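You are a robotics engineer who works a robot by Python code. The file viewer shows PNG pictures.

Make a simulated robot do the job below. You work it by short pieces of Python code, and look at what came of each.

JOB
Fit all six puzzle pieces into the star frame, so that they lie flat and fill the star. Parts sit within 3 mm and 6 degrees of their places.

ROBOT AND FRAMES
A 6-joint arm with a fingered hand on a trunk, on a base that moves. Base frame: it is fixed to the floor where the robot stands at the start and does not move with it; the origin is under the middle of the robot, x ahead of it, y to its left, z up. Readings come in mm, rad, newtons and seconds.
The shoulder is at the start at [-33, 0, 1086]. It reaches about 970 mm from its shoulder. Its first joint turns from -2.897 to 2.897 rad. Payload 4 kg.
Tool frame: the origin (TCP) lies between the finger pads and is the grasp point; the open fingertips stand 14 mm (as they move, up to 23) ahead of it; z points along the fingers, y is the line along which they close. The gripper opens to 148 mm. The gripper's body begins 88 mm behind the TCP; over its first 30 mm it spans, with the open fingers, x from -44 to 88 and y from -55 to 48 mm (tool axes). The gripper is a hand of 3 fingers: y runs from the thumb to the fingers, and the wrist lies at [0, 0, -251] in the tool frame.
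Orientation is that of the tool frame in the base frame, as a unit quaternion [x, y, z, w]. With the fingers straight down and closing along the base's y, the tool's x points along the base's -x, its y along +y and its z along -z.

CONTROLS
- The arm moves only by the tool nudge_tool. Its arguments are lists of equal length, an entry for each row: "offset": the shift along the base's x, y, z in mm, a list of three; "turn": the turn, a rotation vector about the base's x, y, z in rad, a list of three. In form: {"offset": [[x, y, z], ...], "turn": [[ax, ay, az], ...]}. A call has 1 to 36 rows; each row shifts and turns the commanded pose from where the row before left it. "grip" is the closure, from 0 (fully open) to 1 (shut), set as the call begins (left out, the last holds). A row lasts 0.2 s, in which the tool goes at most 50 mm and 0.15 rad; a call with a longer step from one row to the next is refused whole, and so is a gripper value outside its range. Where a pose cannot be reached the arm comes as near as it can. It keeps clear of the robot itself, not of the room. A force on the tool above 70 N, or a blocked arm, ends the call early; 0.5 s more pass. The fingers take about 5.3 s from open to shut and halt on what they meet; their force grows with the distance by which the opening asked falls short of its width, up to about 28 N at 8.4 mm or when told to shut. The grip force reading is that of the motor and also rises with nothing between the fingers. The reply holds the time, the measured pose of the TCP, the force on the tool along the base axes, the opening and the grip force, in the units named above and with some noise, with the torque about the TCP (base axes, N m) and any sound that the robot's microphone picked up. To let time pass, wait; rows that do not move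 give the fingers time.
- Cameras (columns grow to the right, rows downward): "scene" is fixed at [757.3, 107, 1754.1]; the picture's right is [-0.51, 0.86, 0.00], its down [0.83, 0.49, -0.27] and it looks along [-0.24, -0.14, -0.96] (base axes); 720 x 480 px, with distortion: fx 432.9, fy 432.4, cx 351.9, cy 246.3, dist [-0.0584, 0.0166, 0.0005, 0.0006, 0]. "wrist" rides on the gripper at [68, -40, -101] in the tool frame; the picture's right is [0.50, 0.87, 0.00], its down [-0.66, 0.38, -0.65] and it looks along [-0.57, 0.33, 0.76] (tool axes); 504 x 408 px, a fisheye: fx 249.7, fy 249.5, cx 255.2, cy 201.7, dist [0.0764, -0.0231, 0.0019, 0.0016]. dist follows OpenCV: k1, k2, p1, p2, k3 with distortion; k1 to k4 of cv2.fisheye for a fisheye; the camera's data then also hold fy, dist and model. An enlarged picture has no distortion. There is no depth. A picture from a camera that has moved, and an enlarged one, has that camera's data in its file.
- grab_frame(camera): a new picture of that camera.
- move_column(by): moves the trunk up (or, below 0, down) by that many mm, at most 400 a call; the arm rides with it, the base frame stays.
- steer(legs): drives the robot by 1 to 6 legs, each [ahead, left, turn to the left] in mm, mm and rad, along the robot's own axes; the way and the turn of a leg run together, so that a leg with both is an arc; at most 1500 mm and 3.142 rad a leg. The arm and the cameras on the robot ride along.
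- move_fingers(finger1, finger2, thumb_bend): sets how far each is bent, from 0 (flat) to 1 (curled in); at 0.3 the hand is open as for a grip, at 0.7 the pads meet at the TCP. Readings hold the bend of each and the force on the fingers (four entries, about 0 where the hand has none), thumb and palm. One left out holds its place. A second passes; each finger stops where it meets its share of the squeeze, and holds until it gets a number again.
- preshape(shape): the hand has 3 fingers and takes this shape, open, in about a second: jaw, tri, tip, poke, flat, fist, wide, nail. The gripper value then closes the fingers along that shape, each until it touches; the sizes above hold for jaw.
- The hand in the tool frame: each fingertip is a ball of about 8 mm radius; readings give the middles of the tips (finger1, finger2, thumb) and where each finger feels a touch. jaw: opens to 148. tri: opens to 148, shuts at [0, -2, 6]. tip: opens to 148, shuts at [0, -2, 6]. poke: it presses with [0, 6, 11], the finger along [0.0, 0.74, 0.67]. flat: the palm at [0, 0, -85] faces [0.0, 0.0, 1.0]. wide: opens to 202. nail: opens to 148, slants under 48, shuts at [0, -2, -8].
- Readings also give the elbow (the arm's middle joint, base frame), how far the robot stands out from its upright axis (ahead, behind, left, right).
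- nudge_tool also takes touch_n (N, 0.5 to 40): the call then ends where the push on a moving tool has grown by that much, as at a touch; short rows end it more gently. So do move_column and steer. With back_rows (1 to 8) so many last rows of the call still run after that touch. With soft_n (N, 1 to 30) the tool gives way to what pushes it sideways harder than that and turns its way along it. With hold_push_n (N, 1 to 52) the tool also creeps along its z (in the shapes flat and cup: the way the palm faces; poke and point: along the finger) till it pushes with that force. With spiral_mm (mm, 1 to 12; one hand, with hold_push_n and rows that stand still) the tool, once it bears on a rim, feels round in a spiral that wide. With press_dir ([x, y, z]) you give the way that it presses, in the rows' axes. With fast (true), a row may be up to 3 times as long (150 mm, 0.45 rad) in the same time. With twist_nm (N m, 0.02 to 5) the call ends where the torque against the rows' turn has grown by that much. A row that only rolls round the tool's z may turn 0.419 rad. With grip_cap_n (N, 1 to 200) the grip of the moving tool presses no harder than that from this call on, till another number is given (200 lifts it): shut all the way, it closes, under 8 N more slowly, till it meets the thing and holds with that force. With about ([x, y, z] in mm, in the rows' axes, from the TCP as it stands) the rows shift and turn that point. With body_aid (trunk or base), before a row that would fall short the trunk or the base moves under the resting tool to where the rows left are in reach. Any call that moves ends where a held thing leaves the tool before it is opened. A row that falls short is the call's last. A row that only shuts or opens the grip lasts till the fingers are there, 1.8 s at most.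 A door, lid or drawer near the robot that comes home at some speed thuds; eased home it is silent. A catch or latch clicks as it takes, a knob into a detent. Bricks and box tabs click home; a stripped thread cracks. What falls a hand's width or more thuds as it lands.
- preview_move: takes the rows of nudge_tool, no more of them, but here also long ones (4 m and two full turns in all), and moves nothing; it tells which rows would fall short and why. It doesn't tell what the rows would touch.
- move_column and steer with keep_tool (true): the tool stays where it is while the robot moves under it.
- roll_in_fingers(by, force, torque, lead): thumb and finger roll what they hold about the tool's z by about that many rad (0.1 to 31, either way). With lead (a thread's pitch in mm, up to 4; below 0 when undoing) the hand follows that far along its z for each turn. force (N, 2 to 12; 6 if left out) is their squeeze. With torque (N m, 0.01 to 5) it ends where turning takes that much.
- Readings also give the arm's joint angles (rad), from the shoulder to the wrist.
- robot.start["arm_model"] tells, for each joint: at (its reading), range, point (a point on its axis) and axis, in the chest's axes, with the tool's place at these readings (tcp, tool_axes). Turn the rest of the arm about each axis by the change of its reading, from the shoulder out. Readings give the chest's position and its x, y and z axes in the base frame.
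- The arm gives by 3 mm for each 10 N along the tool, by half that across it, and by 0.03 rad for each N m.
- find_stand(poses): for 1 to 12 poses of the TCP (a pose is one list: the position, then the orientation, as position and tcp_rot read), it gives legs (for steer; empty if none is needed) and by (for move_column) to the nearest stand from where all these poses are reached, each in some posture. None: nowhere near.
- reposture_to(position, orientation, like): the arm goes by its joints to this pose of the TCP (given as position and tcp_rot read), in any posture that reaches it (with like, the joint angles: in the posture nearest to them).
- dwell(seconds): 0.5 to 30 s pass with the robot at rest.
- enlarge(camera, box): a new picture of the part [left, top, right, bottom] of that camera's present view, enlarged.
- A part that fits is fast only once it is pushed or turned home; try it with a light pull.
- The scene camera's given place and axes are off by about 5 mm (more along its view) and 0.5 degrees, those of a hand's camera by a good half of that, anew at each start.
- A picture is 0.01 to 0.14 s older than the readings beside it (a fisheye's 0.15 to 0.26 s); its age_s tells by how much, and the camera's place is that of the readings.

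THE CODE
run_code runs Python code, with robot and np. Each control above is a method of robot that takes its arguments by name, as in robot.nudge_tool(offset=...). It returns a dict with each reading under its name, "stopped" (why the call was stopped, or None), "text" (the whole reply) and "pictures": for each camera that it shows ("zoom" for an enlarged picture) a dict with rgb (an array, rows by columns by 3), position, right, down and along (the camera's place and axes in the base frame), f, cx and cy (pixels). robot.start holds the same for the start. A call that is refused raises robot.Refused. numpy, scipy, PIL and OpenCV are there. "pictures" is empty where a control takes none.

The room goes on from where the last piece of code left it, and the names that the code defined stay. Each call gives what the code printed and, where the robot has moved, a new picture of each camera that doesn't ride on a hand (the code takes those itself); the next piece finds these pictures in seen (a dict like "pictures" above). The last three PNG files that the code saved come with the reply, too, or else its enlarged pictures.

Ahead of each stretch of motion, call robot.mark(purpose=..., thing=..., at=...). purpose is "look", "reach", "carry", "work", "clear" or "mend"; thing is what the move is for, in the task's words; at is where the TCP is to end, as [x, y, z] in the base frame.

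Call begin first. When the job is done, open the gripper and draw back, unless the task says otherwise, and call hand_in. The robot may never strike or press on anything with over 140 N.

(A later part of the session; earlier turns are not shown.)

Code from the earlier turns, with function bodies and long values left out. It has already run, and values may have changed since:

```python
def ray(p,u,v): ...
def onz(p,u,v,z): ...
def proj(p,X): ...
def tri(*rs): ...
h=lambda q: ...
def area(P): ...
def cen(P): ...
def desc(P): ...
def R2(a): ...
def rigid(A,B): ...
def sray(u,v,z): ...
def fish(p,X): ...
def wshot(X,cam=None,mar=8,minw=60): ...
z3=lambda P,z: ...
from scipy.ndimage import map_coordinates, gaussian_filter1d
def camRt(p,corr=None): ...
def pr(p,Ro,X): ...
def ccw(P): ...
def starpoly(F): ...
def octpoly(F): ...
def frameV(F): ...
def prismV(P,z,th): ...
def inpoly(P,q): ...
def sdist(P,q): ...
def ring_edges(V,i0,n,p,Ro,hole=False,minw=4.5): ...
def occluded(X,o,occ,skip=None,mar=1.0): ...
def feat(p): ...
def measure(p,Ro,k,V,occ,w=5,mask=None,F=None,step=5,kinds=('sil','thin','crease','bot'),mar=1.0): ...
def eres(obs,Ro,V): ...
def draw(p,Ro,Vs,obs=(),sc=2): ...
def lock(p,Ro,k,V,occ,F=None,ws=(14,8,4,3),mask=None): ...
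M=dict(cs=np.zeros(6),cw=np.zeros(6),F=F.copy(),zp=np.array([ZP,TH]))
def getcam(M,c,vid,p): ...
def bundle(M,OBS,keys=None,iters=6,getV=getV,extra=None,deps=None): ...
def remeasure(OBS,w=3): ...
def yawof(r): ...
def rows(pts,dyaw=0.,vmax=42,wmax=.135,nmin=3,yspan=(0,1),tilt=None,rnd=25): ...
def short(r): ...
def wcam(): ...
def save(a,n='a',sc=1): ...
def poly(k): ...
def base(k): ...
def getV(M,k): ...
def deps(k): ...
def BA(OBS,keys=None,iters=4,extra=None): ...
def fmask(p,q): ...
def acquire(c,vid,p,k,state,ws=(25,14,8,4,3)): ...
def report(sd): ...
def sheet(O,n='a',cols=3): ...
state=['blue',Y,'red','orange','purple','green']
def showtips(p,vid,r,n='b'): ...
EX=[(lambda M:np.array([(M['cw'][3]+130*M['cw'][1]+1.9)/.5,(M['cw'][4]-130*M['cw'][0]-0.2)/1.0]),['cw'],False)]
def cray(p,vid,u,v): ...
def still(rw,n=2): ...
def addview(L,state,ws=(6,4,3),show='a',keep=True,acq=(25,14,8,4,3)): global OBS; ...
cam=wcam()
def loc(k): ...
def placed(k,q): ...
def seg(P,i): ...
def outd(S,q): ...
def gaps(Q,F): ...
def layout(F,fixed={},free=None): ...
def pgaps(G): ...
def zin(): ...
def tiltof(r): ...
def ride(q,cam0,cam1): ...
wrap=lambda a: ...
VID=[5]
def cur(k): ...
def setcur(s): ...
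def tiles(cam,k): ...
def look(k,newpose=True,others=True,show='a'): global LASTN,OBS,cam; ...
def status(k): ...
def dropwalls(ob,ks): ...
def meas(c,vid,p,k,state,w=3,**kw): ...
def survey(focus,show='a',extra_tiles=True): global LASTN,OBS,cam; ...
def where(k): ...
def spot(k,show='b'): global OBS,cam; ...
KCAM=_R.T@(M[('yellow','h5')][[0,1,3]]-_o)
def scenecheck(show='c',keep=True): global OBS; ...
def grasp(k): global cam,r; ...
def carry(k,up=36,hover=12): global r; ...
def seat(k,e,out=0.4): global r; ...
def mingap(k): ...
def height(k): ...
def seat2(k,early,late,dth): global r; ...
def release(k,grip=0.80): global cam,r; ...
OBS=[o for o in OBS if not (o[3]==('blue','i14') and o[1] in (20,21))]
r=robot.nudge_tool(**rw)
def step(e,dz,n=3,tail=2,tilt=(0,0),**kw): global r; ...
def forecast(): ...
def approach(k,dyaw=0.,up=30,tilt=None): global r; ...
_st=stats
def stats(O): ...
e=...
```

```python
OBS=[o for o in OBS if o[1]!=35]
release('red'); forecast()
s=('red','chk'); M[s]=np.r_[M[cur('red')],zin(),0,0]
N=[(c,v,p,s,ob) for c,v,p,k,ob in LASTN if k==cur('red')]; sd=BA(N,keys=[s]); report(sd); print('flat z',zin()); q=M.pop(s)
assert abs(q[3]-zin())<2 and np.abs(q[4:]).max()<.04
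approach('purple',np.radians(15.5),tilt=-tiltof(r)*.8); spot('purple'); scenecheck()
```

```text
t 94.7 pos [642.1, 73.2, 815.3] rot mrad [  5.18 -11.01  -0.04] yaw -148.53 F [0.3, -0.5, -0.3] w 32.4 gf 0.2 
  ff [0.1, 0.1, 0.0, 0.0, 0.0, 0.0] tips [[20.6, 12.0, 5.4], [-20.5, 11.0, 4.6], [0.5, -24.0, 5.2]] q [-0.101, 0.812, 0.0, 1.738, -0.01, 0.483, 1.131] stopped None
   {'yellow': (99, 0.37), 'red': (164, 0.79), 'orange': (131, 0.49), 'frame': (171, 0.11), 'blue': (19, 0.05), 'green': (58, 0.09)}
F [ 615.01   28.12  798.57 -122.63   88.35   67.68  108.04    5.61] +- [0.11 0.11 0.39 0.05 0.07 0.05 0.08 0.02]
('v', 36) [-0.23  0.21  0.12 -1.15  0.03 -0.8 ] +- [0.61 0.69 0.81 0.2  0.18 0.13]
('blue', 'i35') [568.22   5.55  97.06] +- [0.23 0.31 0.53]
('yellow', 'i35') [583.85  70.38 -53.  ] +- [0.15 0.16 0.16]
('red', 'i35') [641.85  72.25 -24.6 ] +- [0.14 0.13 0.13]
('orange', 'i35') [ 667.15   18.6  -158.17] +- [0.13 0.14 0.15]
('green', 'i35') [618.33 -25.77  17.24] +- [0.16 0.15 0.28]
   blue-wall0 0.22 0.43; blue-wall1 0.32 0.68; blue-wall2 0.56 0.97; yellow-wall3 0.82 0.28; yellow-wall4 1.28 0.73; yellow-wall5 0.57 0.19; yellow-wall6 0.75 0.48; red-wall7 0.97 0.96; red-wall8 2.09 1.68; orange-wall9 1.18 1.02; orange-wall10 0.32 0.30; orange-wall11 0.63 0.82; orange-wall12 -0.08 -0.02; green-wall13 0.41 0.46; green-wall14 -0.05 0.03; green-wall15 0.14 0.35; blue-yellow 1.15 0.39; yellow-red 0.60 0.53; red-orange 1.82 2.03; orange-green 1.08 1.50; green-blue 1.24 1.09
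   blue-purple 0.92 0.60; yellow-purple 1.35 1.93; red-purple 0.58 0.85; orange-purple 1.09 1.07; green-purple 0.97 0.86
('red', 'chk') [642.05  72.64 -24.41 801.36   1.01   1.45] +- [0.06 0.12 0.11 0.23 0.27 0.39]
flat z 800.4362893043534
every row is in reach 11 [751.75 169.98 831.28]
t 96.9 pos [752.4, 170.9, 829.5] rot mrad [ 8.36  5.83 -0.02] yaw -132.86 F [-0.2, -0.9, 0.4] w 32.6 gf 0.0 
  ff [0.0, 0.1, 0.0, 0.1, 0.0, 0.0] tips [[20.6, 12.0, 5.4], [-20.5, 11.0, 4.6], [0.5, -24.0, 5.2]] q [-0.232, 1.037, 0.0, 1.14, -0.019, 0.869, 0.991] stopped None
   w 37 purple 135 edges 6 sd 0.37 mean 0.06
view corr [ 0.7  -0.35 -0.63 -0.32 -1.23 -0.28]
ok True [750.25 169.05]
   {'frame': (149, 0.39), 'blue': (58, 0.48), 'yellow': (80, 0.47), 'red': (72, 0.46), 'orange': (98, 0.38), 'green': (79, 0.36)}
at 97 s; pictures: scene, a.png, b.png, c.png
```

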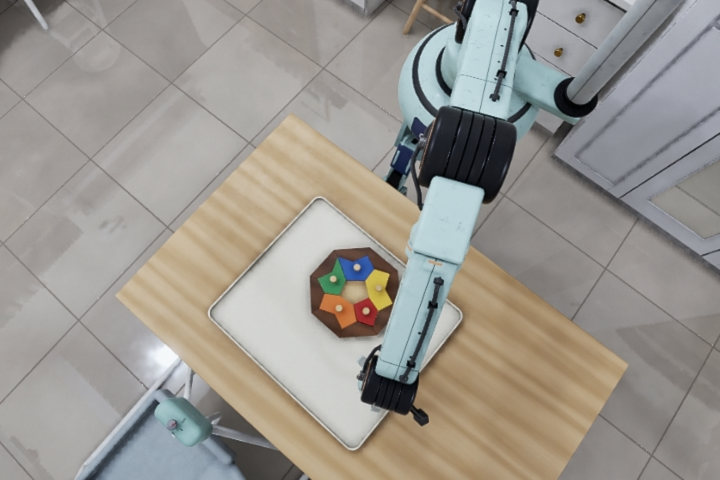

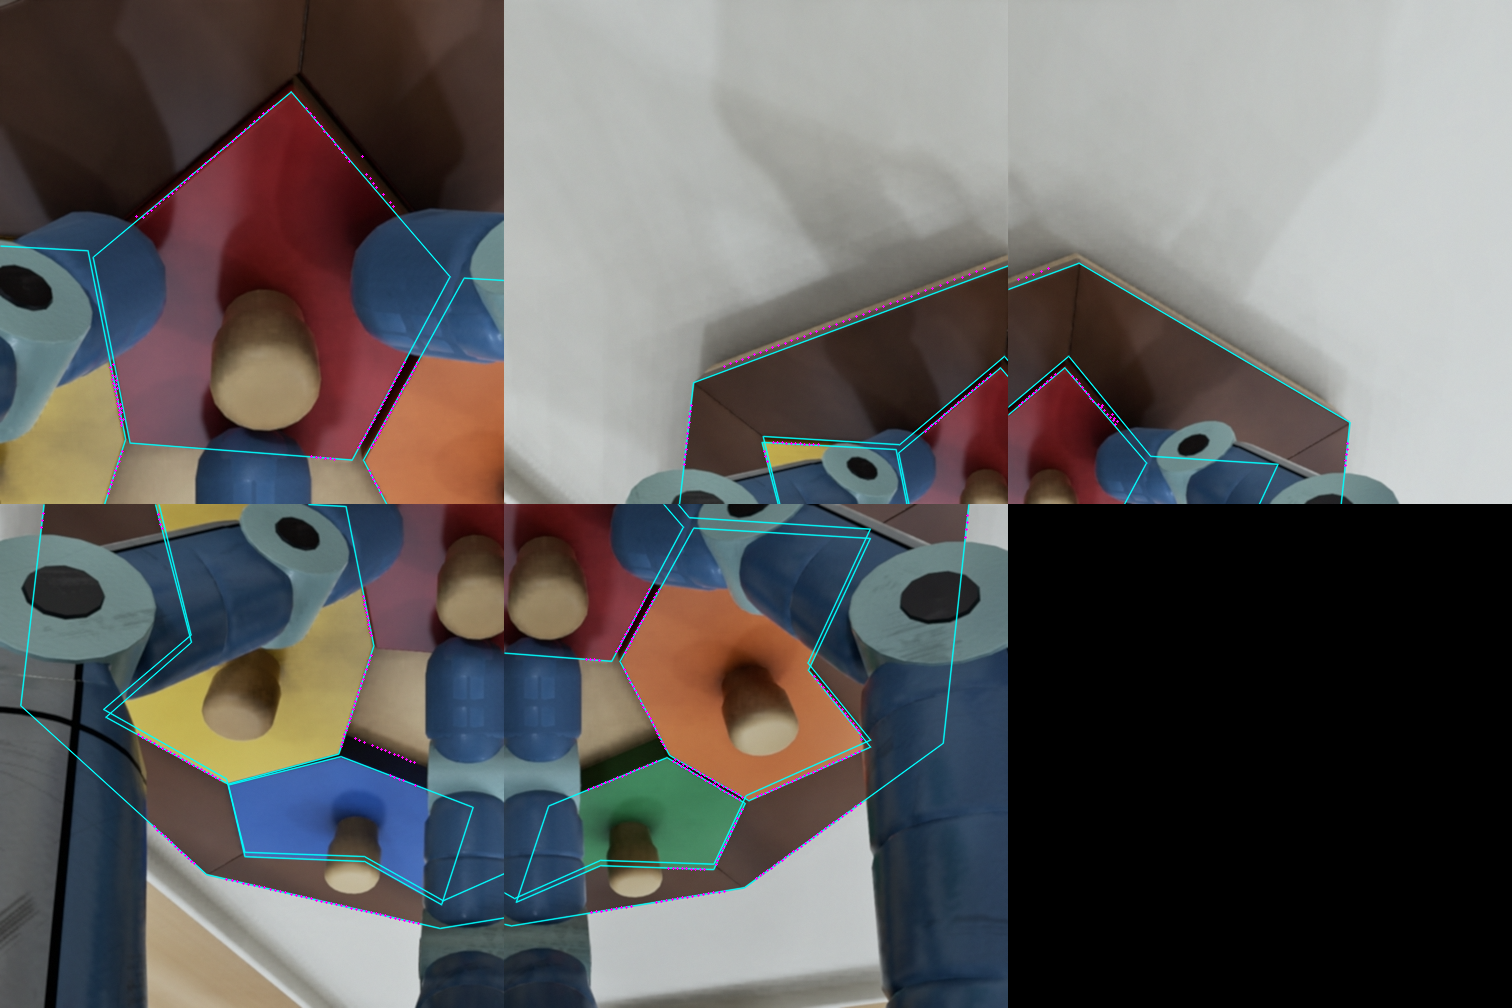

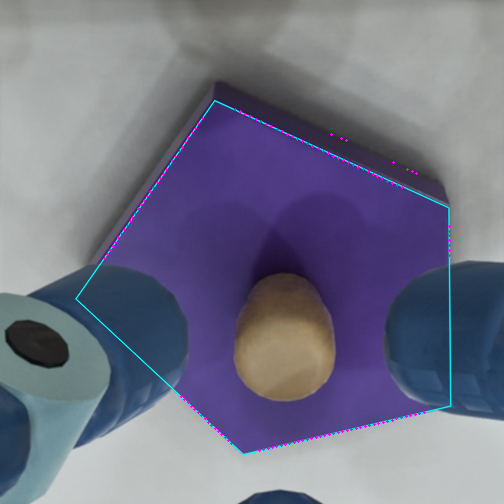

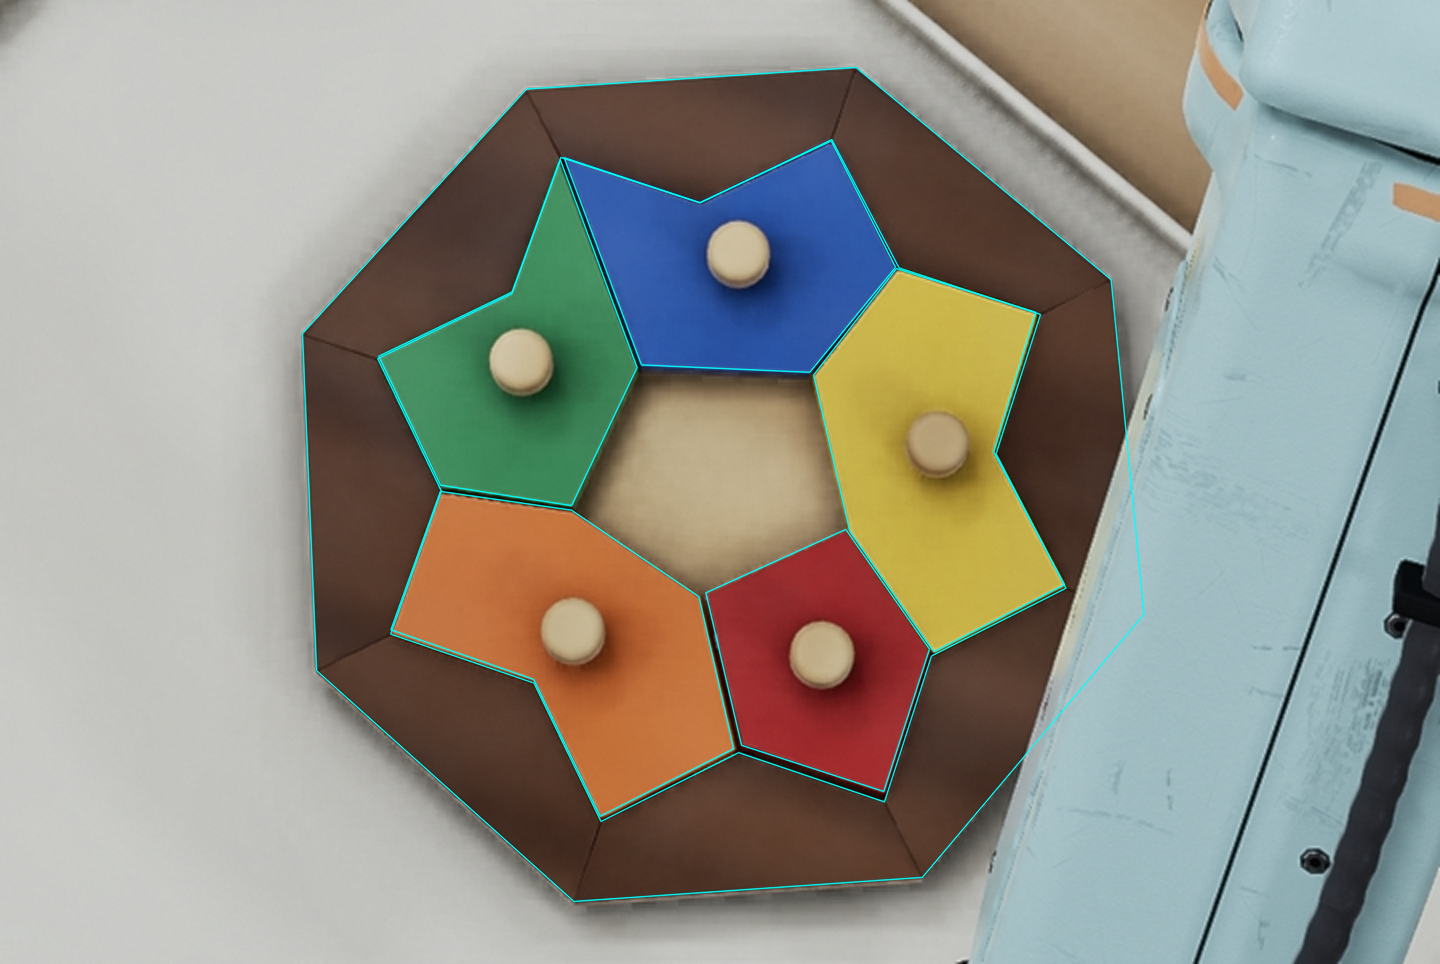

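```python
ps=scenecheck(show=None); ks=[s for s in state if isinstance(s,tuple) and s[1].startswith('i')]
OBS+=[('s',None,ps,s,meas('s',None,ps,s,state,2)) for s in ks]
pw=wshot(np.vstack([getV(M,cur(k)) for k in ('red','orange','green')]),cam); save(pw['rgb'],'c',2)
sd=BA(OBS,extra=EX,iters=3); report({s:sd[s] for s in ks}); forecast()
grasp('purple')
assert 9.5<r['grip_width']<15 and min(np.array(r['finger forces'])[[0,1,4]])>5
carry('purple',up=40,hover=13)
look('purple'); e=status('purple'); save(LASTN[0][2]['rgb'],'b',2)
```

```text
{'frame': (149, 0.39), 'blue': (58, 0.48), 'yellow': (80, 0.47), 'red': (72, 0.46), 'orange': (98, 0.38), 'green': (79, 0.36)}
('blue', 'i35') [568.22   5.7   97.13] +- [0.15 0.18 0.21]
('yellow', 'i35') [583.87  70.38 -53.  ] +- [0.14 0.14 0.14]
('red', 'i35') [641.87  72.3  -24.54] +- [0.13 0.12 0.12]
('orange', 'i35') [ 667.18   18.69 -158.08] +- [0.11 0.12 0.12]
('green', 'i35') [618.46 -25.79  17.51] +- [0.14 0.13 0.16]
   blue-purple 1.04 0.57; yellow-purple 1.47 1.86; red-purple 0.59 0.97; orange-purple 1.01 1.00; green-purple 0.94 1.04
to go [  0.13  -2.22 -21.92] by tcp [-2.16 -1.9 ]
t 98.2 pos [753.7, 168.3, 808.4] rot mrad [ 8.37  5.82 -0.02] yaw -132.97 F [0.5, 0.3, 0.0] w 32.6 gf 0.0 
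  ff [0.0, 0.0, 0.0, 0.0, 0.0, 0.1] tips [[20.6, 12.0, 5.4], [-20.5, 11.0, 4.6], [0.5, -24.0, 5.2]] q [-0.229, 1.077, 0.0, 1.124, -0.019, 0.845, 0.99] stopped None
t 100.4 pos [753.7, 168.3, 808.5] rot mrad [ 8.37  5.82 -0.02] yaw -132.97 F [-0.3, 0.2, -0.7] w 13.4 gf 9.8 
  ff [7.7, 7.7, 0.0, 0.0, 8.0, 0.0] tips [[10.8, 5.4, 5.0], [-11.3, 6.5, 5.3], [-0.8, -12.7, 5.0]] q [-0.229, 1.077, 0.0, 1.124, -0.019, 0.845, 0.99] stopped None
   w 38 ('purple', 'h38') 121 edges 6 sd 0.87 mean -0.23
('purple', 'h38') [751.65 167.52   1.04 794.95  -0.24  -0.03] +- [0.07 0.16 0.16 0.31 0.35 0.2 ]
expected [751.05 167.37 794.76]
every row is in reach 13 [617.83  27.92 826.96]
t 103.1 pos [615.7, 27.2, 826.4] rot mrad [ 2.99  7.94 -0.02] yaw -131.33 F [0.0, 0.1, -0.5] w 13.4 gf 9.9 
  ff [7.7, 7.7, 0.0, 0.0, 7.8, 0.1] tips [[10.8, 5.4, 5.0], [-11.3, 6.5, 5.3], [-0.8, -12.7, 5.0]] q [-0.016, 0.747, 0.0, 1.841, 0.003, 0.459, 0.733] stopped None
   {'purple': (94, 0.66), 'blue': (51, 0.46), 'yellow': (278, 0.35), 'red': (194, 0.49), 'orange': (112, 0.49), 'green': (57, 0.28), 'frame': (222, 0.1)}
cw [-1.34  1.88 -0.22 -1.82 -1.24  5.  ] +- [0.27 0.58 0.64 0.13 0.27 0.33]
F [ 615.01   28.08  798.52 -122.63   88.33   67.67  108.02    5.6 ] +- [0.1  0.1  0.39 0.05 0.07 0.05 0.08 0.02]
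zp [793.29   7.47] +- [0.38 0.02]
('v', 39) [ 0.99  1.45 -0.61 -0.06 -0.71  0.46] +- [0.53 0.52 0.54 0.16 0.15 0.11]
('purple', 'h39') [614.24  27.2    2.79 811.31  -1.65  -0.46] +- [0.14 0.25 0.33 0.62 0.35 0.93]
('blue', 'i35') [568.26   5.47  96.93] +- [0.15 0.14 0.21]
('yellow', 'i35') [583.79  70.26 -53.03] +- [0.13 0.13 0.11]
('red', 'i35') [641.91  72.27 -24.6 ] +- [0.12 0.12 0.1 ]
('orange', 'i35') [ 667.18   18.61 -157.99] +- [0.11 0.11 0.1 ]
('green', 'i35') [618.46 -25.83  17.49] +- [0.12 0.12 0.13]
   blue-purple -0.11 -0.88; yellow-purple 0.62 0.86; red-purple 1.72 1.85; orange-purple 2.53 2.42; green-purple 1.09 1.06
target [615.77  27.13   2.48] nominal [615.64  27.96   2.45] to go [ 1.47  0.15 -0.31] height over seat [11.64 10.46  9.93 10.79 11.82]
at 103 s; pictures: scene, c.png, a.png, b.png
```

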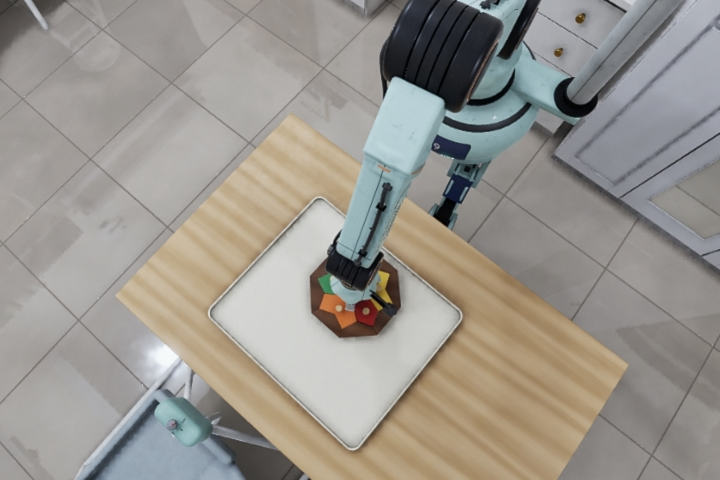

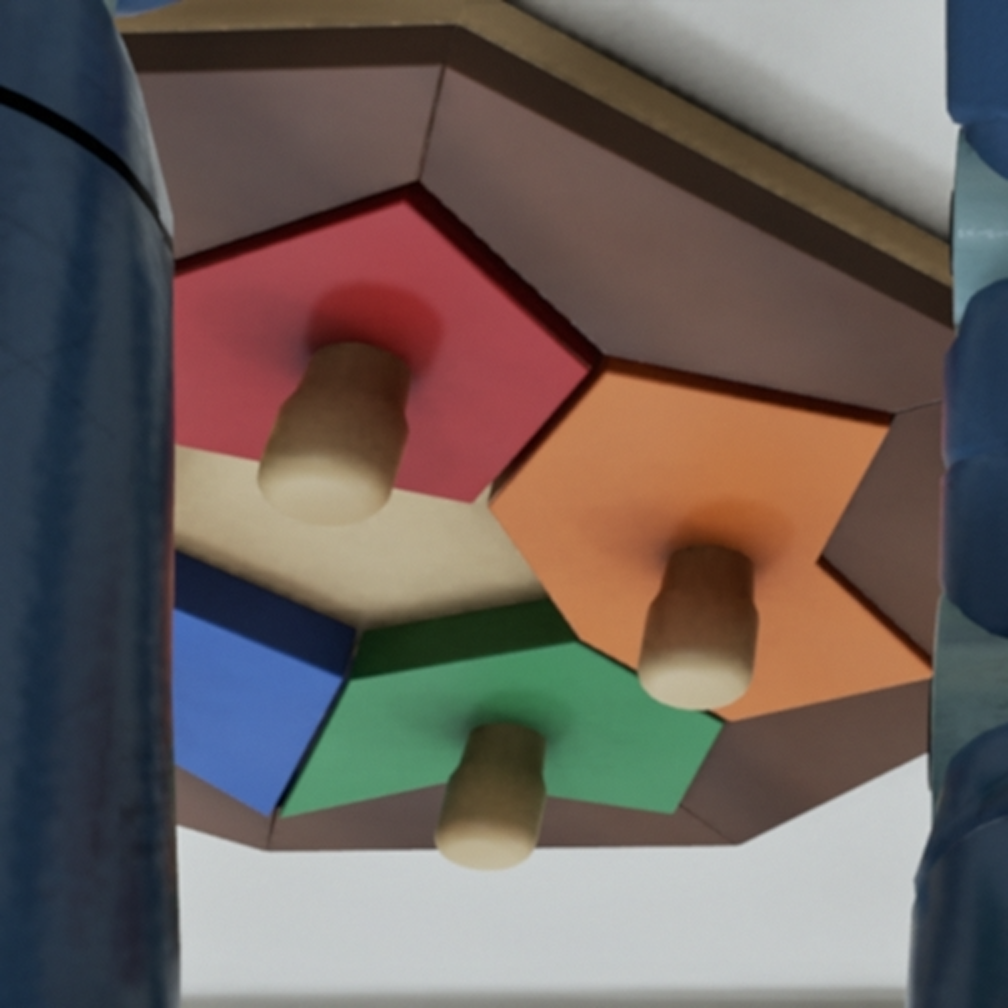

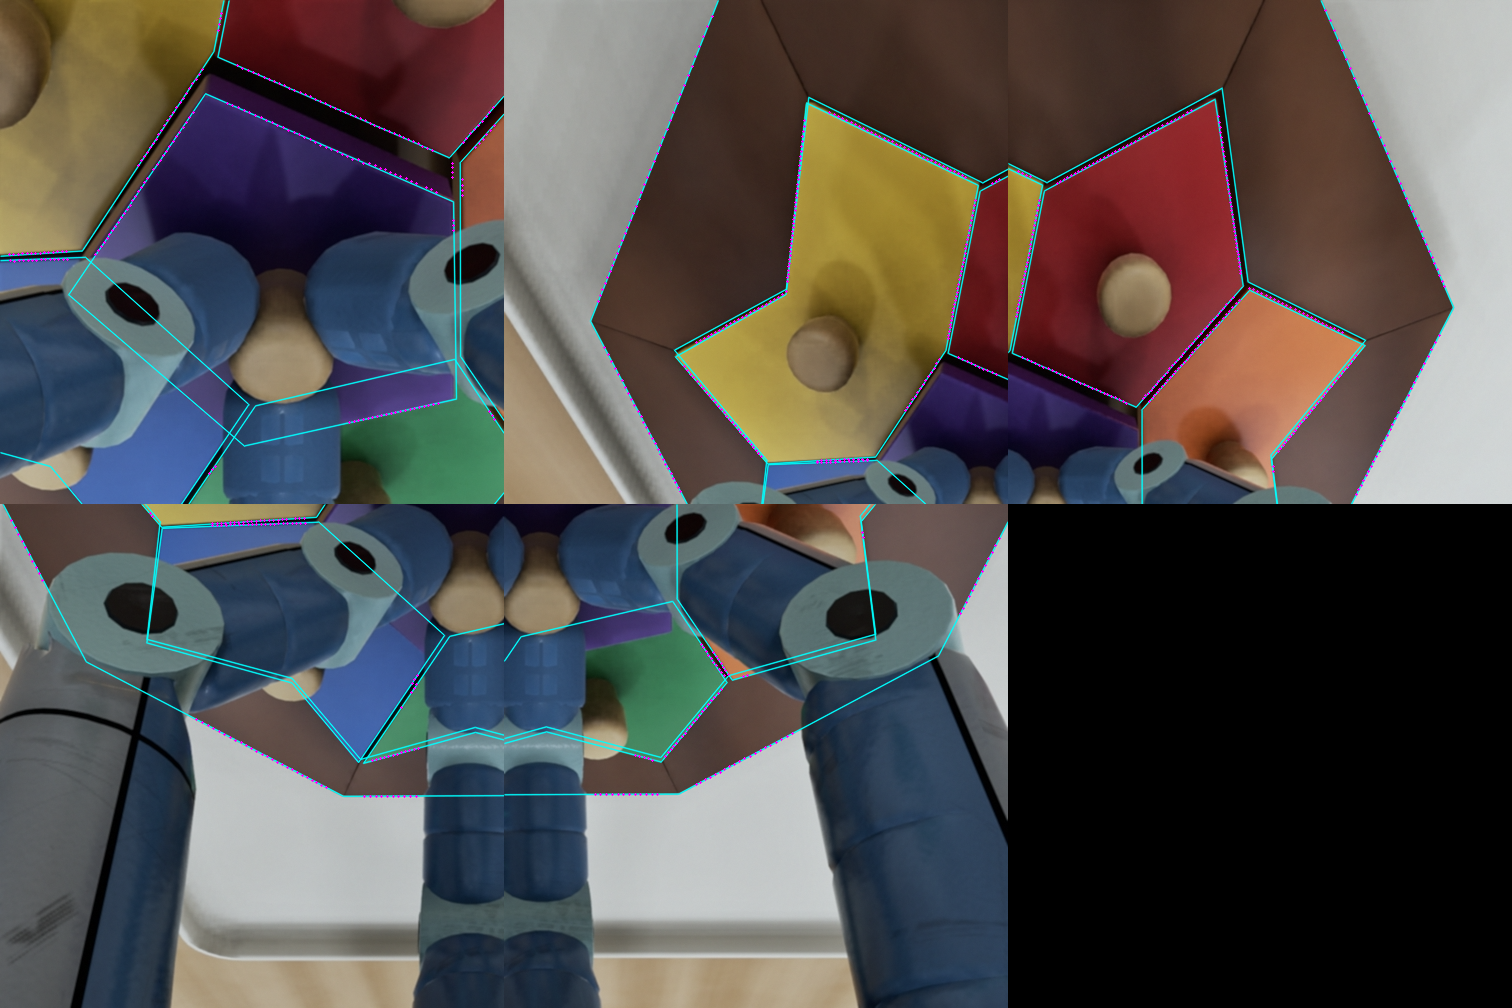

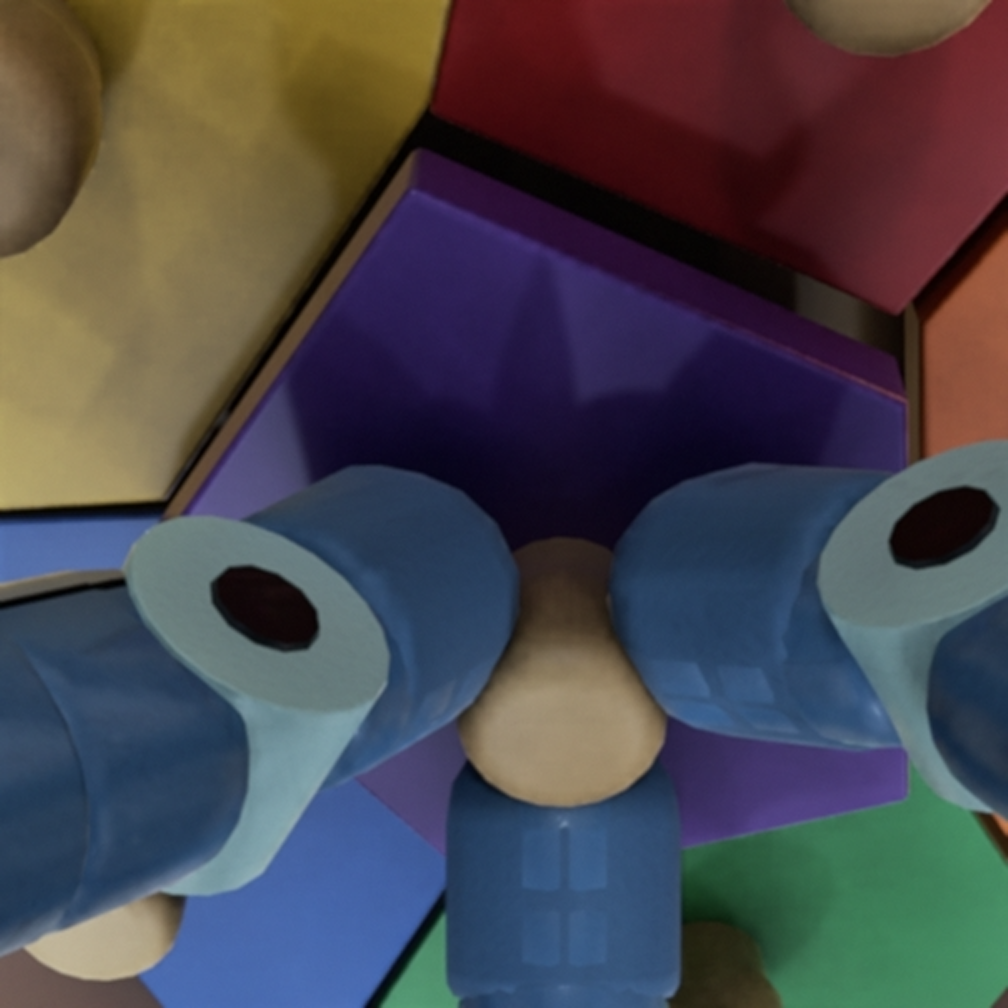

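```python
p=LASTN[0][2]; s=cur('purple'); v=VID[0]; Ro=getcam(M,'w',v,p)
print((pr(p,Ro,getV(M,s))+.5)*2-.5)
print('by knob-in-hand',Ro[0]@KCAM+Ro[1])
def genedge(p,Ro,V,a,b,t0,t1,w=3,n=14):
    im=np.asarray(p['rgb'],np.float32); X=V[a]+np.linspace(t0,t1,n)[:,None]*(V[b]-V[a]); q=pr(p,Ro,X)
    t=q[-1]-q[0]; t/=np.linalg.norm(t); nn=np.array([-t[1],t[0]]); ss=np.arange(-w-4,w+4.01,.25)
    G=q[:,None,None,:]+ss[None,:,None,None]*nn+np.arange(-2,3)[None,None,:,None]*t
    prof=np.stack([map_coordinates(im[...,c],[G[...,1],G[...,0]],order=1).mean(2) for c in range(3)],2)
    g=np.linalg.norm(gaussian_filter1d(prof,3.2,axis=1,order=1),axis=2); j=np.where(abs(ss)<=w,g,0).argmax(1)
    m=q+ss[j][:,None]*nn
    return np.c_[np.full(n,a),np.full(n,b),(m[:,0]-p['cx'])/p['f'],(m[:,1]-p['cy'])/p['f'],np.full(n,p['f']),np.ones(n)]
SEG=[(0,1,.08,.3),(1,2,.24,.94),(6,7,.08,.92),(7,8,.06,.94),(3,4,.88,.97),(4,0,.04,.5),(3,4,.04,.14)]
def refine_purple(prior=None):
    p=LASTN[0][2]; s=cur('purple'); v=VID[0]; Ro=getcam(M,'w',v,p)
    for w_ in (4,3,3):
        ob=np.vstack([genedge(p,Ro,getV(M,s),*g,w=w_,n=max(5,int(30*(g[3]-g[2])))) for g in SEG])
        sd=BA([('w',v,p,s,ob)],keys=[s],extra=[(lambda M:(M[s][3:]-prior)/[.3,.003,.003],[s],False)] if prior is not None else None)
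    report(sd); rs=eres(ob,Ro,getV(M,s)); print({int(a):rs[ob[:,0]==a].mean().round(2) for a in set(ob[:,0])})
    save(draw(p,Ro,{'purple':getV(M,s)},[ob]),'b'); return status('purple')
e=refine_purple()
e=refine_purple(np.array([(Ro[0]@KCAM+Ro[1])[2],-.005,.002]))
```

```text
[[488.23 891.49]
 [136.98 589.12]
 [410.69 187.03]
 [906.62 403.19]
 [912.55 797.61]
 [491.93 836.35]
 [155.61 538.86]
 [419.31 147.61]
 [892.51 356.87]
 [900.32 743.23]]
by knob-in-hand [613.79  27.48 812.05]
('purple', 'h39') [614.12  27.94   2.46 812.47  -0.65  -0.75] +- [0.04 0.08 0.1  0.19 0.27 0.28]
{0: np.float64(0.74), 1: np.float64(0.91), 3: np.float64(1.04), 4: np.float64(-0.28), 6: np.float64(-0.08), 7: np.float64(-0.05)}
   blue-purple 0.12 -0.41; yellow-purple -0.18 0.29; red-purple 0.92 1.27; orange-purple 2.58 2.68; green-purple 1.82 2.00
target [615.77  27.13   2.48] nominal [615.64  27.96   2.45] to go [ 1.55 -0.72  0.02] height over seat [12.24 11.58 11.66 12.3  12.69]
('purple', 'h39') [614.12  27.9    2.34 812.4   -0.49  -0.06] +- [0.03 0.06 0.1  0.15 0.14 0.15]
{0: np.float64(1.07), 1: np.float64(0.92), 3: np.float64(0.59), 4: np.float64(-1.32), 6: np.float64(0.07), 7: np.float64(-0.05)}
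   blue-purple -0.01 -0.46; yellow-purple -0.27 0.27; red-purple 0.94 1.37; orange-purple 2.64 2.82; green-purple 1.77 2.03
target [615.77  27.13   2.48] nominal [615.64  27.96   2.45] to go [ 1.64 -0.71  0.14] height over seat [12.24 11.91 11.72 11.94 12.24]
at 103 s; pictures: b.png
```

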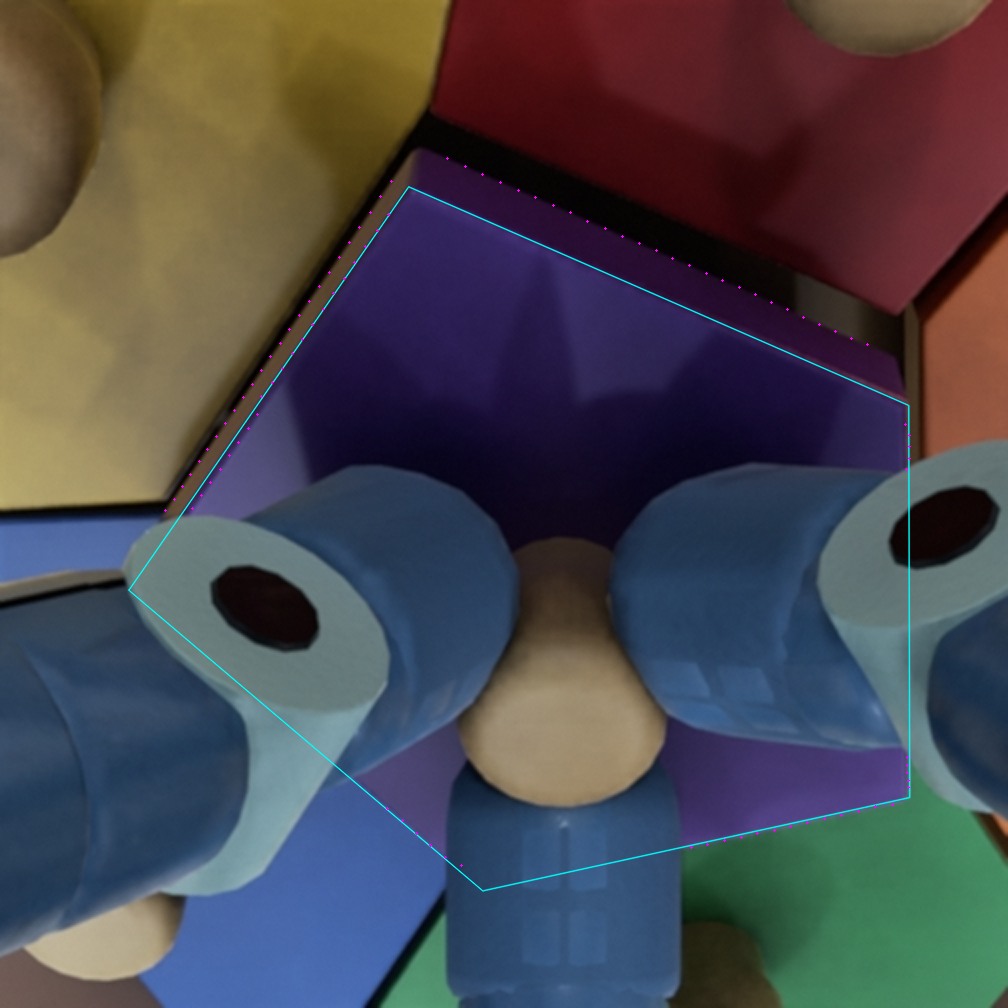

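```python
OBS=[o for o in OBS if o[3]!=cur('purple')]
def lookp():
    global OBS
    look('purple',show=None); OBS=[o for o in OBS if o[3]!=cur('purple')]
    Ro=getcam(M,'w',VID[0],LASTN[0][2])
    return refine_purple(np.array([(Ro[0]@KCAM+Ro[1])[2],-.005,.0]))
step(np.array([1.25,-.6,0]),-3.0)
e=lookp()
```

```text
t 104.2 pos [618.3, 27.7, 823.2] rot mrad [ 2.99  7.94 -0.02] yaw -131.33 F [-0.1, -0.3, -0.3] w 12.9 gf 10.7 
  ff [7.7, 7.8, 0.0, 0.0, 7.9, 0.0] tips [[11.4, 7.1, 4.4], [-11.3, 6.5, 5.3], [-0.8, -12.7, 5.0]] q [-0.016, 0.756, 0.0, 1.833, 0.003, 0.461, 0.733] stopped None
  asked [ 1.25 -0.6  -3.  ] moved [ 2.6  0.5 -3.2]
   {'purple': (116, 0.64), 'blue': (41, 0.23), 'yellow': (244, 0.46), 'red': (162, 0.69), 'orange': (130, 0.38), 'green': (70, 0.26), 'frame': (219, 0.08)}
cw [-1.31  1.99 -0.36 -1.87 -1.25  4.99] +- [0.27 0.58 0.64 0.13 0.27 0.33]
F [ 615.01   28.04  798.5  -122.63   88.34   67.67  108.03    5.6 ] +- [0.1  0.1  0.39 0.05 0.07 0.05 0.08 0.02]
zp [793.29   7.46] +- [0.38 0.02]
('v', 40) [ 0.21  0.03 -0.82 -0.73 -0.2  -0.88] +- [0.5  0.49 0.48 0.15 0.14 0.11]
('purple', 'h40') [616.81  27.39   3.96 807.7   -2.4   -2.47] +- [0.14 0.2  0.25 0.5  0.3  0.62]
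('blue', 'i35') [568.27   5.36  96.82] +- [0.15 0.13 0.21]
('yellow', 'i35') [583.75  70.17 -53.04] +- [0.12 0.13 0.11]
('red', 'i35') [641.93  72.2  -24.72] +- [0.11 0.11 0.1 ]
('orange', 'i35') [ 667.21   18.53 -157.92] +- [0.1  0.11 0.08]
('green', 'i35') [618.46 -25.89  17.48] +- [0.11 0.12 0.12]
('purple', 'h40') [616.57  28.46   2.57 809.85  -0.51  -0.2 ] +- [0.04 0.06 0.1  0.14 0.14 0.15]
{0: np.float64(0.66), 1: np.float64(1.07), 3: np.float64(0.07), 4: np.float64(-0.64), 6: np.float64(0.06), 7: np.float64(-0.06)}
   blue-purple 2.58 1.90; yellow-purple 1.04 1.47; red-purple -0.76 -0.66; orange-purple 0.25 0.35; green-purple 2.22 2.28
target [615.75  27.1    2.35] nominal [615.64  27.94   2.46] to go [-0.84 -1.29 -0.22] height over seat [9.7  9.31 9.18 9.48 9.8 ]
at 104 s; pictures: scene, b.png
```

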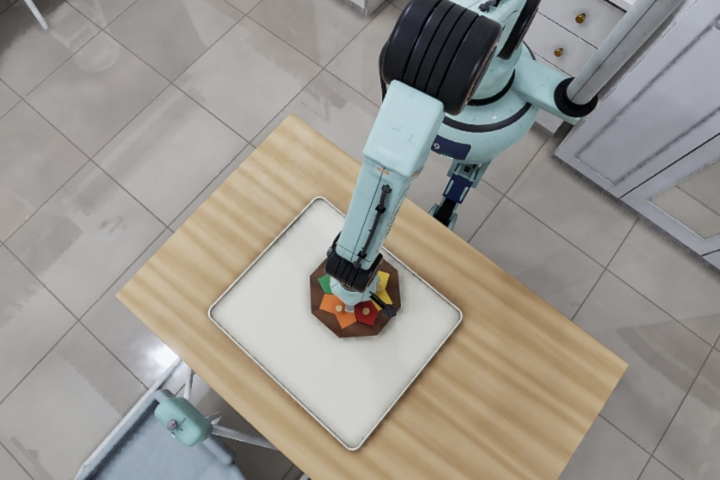

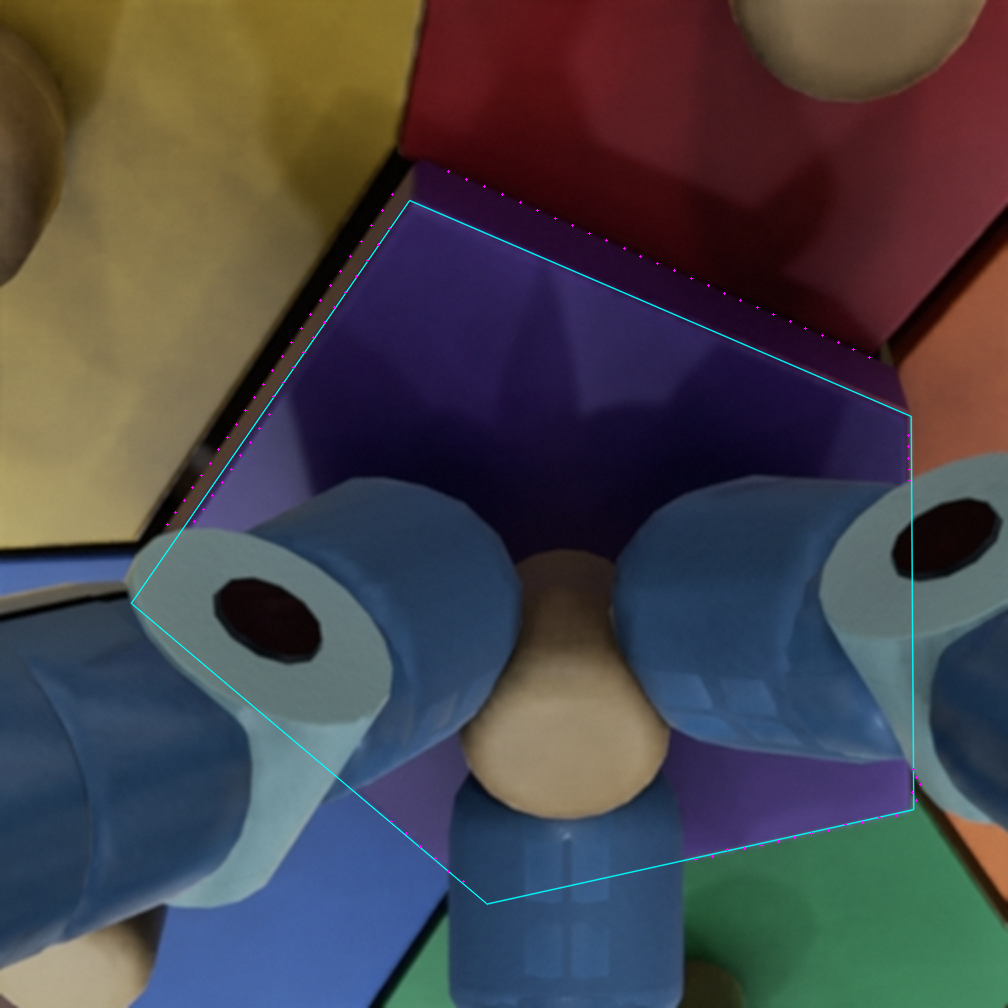

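```python
step(np.array([-.6,-1.0,0]),-0.8,n=2)
e=lookp()
```

```text
t 105.1 pos [618.1, 26.8, 822.4] rot mrad [ 2.99  7.94 -0.02] yaw -131.33 F [-0.2, 0.5, -0.5] w 12.9 gf 9.8 
  ff [7.7, 7.8, 0.0, 0.0, 7.9, 0.0] tips [[11.4, 7.1, 4.4], [-11.3, 6.5, 5.3], [-0.8, -12.7, 5.0]] q [-0.012, 0.757, 0.0, 1.834, 0.003, 0.457, 0.73] stopped None
  asked [-0.6 -1.  -0.8] moved [-0.2 -0.9 -0.8]
   {'purple': (92, 0.7), 'blue': (49, 0.34), 'yellow': (245, 0.32), 'red': (259, 0.3), 'orange': (115, 0.34), 'green': (67, 0.29), 'frame': (215, 0.11)}
cw [-1.31  2.   -0.37 -1.89 -1.23  5.02] +- [0.26 0.58 0.64 0.13 0.27 0.33]
F [ 615.06   28.04  798.49 -122.63   88.33   67.67  108.02    5.6 ] +- [0.1  0.1  0.39 0.05 0.07 0.05 0.08 0.02]
zp [793.29   7.46] +- [0.38 0.02]
('v', 41) [-0.16  0.21 -0.62 -1.12  0.63  0.1 ] +- [0.47 0.45 0.45 0.14 0.13 0.11]
('purple', 'h41') [616.12  25.68   1.89 807.83  -1.08  -0.89] +- [0.14 0.25 0.34 0.63 0.36 0.93]
('blue', 'i35') [568.32   5.35  96.72] +- [0.14 0.13 0.2 ]
('yellow', 'i35') [583.8   70.15 -53.05] +- [0.12 0.12 0.1 ]
('red', 'i35') [641.93  72.17 -24.81] +- [0.11 0.11 0.09]
('orange', 'i35') [ 667.26   18.51 -157.9 ] +- [0.1  0.11 0.08]
('green', 'i35') [618.52 -25.89  17.48] +- [0.11 0.11 0.11]
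('purple', 'h41') [616.    26.39   1.35 808.94  -0.4   -0.04] +- [0.03 0.06 0.1  0.14 0.14 0.16]
{0: np.float64(0.75), 1: np.float64(1.53), 3: np.float64(0.75), 4: np.float64(-0.67), 6: np.float64(-0.02), 7: np.float64(-0.18)}
   blue-purple 0.69 0.81; yellow-purple 1.76 2.89; red-purple 0.71 1.78; orange-purple 0.50 1.38; green-purple -0.21 0.67
target [615.83  27.07   2.43] nominal [615.68  27.95   2.47] to go [-0.17  0.73  1.08] height over seat [8.78 8.52 8.36 8.53 8.79]
at 105 s; pictures: scene, b.png
```

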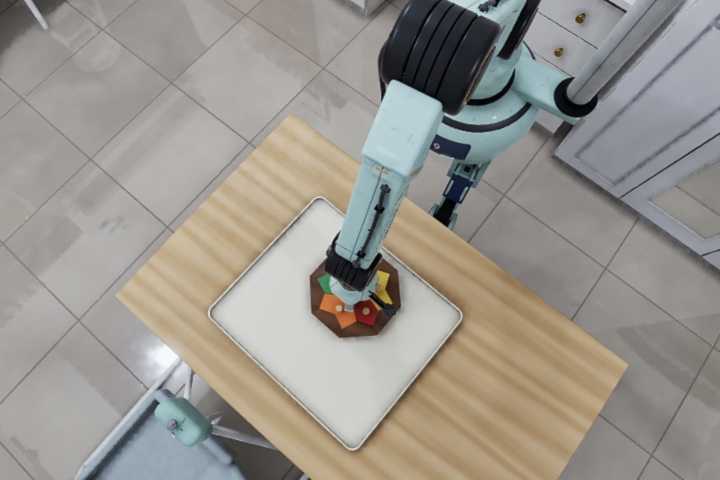

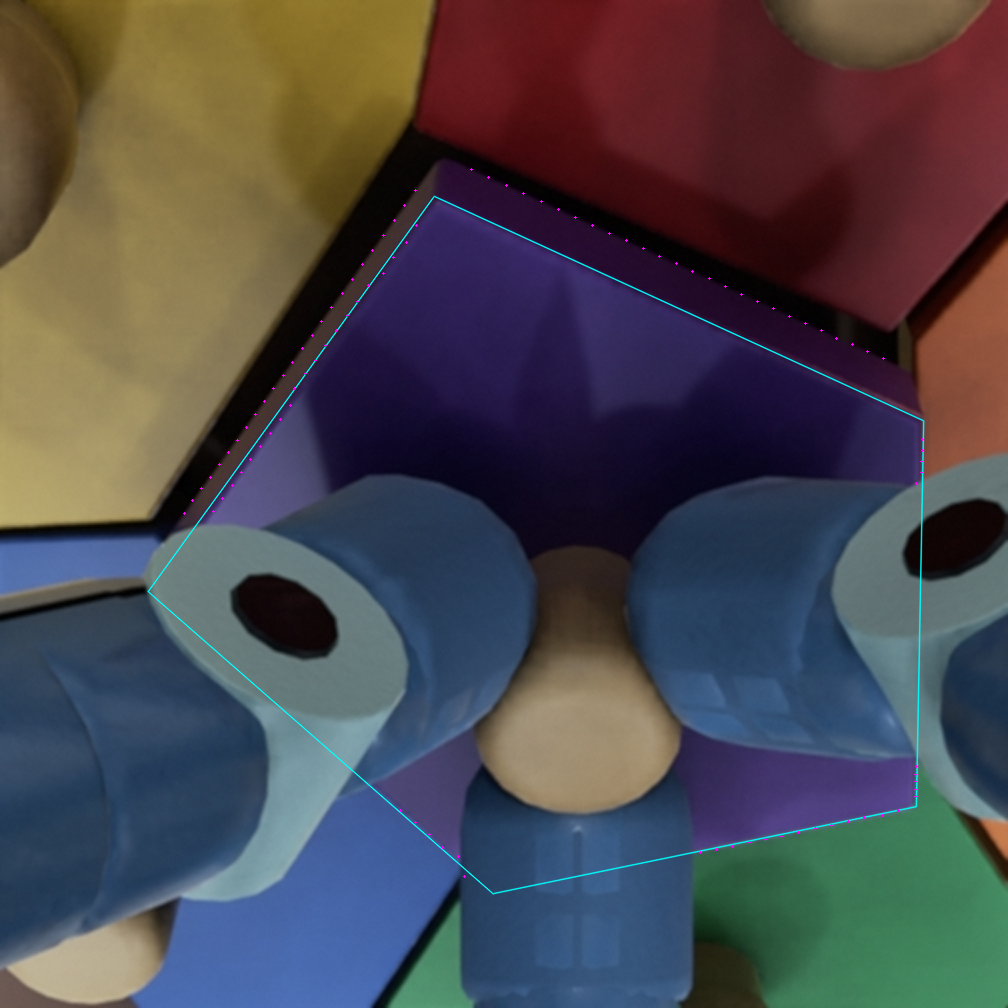

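```python
off=[[-.1,.4,-.1],[0,.2,-.3],[0,0,-.6],[0,0,-.8],[0,0,-1.0],[0,0,-1.5],[0,0,-1.6],[0,0,-1.6]]+[[0,0,-.5]]*7
tn=[[0,0,e[2]*.55],[0,0,e[2]*.25]]+[[0,0,0]]*13
p=np.array(r['position']); r=robot.nudge_tool(offset=off,turn=tn,touch_n=2.5); short(r); print(r['position']-p)
look('purple'); OBS=[o for o in OBS if o[3]!=cur('purple')]; e=status('purple'); save(LASTN[0][2]['rgb'],'b',2)
```

```text
t 108.1 pos [617.4, 26.6, 814.7] rot mrad [ 3.9  10.63 -0.03] yaw -130.3 F [-0.6, 0.2, 0.7] w 12.8 gf 10.2 
  ff [7.6, 7.6, 0.0, 0.1, 8.6, 0.0] tips [[10.9, 6.5, 5.4], [-11.3, 6.5, 5.3], [-0.8, -12.7, 5.0]] q [-0.012, 0.775, 0.0, 1.831, 0.005, 0.443, 0.712] stopped stopped in row 12: the force on the tool changed by as much as was asked; the commanded pose now lies on the row's line, as far along as the tool got
[-0.7 -0.2 -7.7]
   {'purple': (104, 0.64), 'blue': (38, 0.34), 'yellow': (334, 0.33), 'red': (200, 0.35), 'orange': (139, 0.38), 'green': (106, 0.53), 'frame': (201, 0.12)}
cw [-1.25  2.08 -0.49 -1.9  -1.22  5.  ] +- [0.26 0.57 0.64 0.12 0.27 0.33]
F [ 615.05   28.03  798.48 -122.62   88.33   67.67  108.03    5.6 ] +- [0.1  0.1  0.39 0.05 0.07 0.05 0.08 0.02]
zp [793.29   7.46] +- [0.38 0.02]
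('v', 42) [ 0.98  0.22 -1.99  0.21  0.19 -0.91] +- [0.43 0.42 0.42 0.13 0.12 0.11]
('purple', 'h42') [615.48  26.3    2.75 800.16  -0.87  -0.04] +- [0.13 0.21 0.2  0.51 0.32 0.24]
('blue', 'i35') [568.19   5.3   96.62] +- [0.13 0.12 0.2 ]
('yellow', 'i35') [583.78  70.15 -53.06] +- [0.12 0.12 0.1 ]
('red', 'i35') [641.89  72.12 -24.84] +- [0.11 0.11 0.09]
('orange', 'i35') [ 667.25   18.52 -157.9 ] +- [0.1  0.1  0.07]
('green', 'i35') [618.52 -25.99  17.31] +- [0.11 0.11 0.1 ]
   blue-purple 0.83 -0.16; yellow-purple 2.02 2.14; red-purple 1.59 1.80; orange-purple 1.33 1.32; green-purple 0.49 0.23
target [615.79  26.94   2.34] nominal [615.67  27.92   2.43] to go [ 0.31  0.75 -0.41] height over seat [ 0.25 -0.3  -0.69 -0.34  0.21]
at 108 s; pictures: scene, a.png, b.png
```

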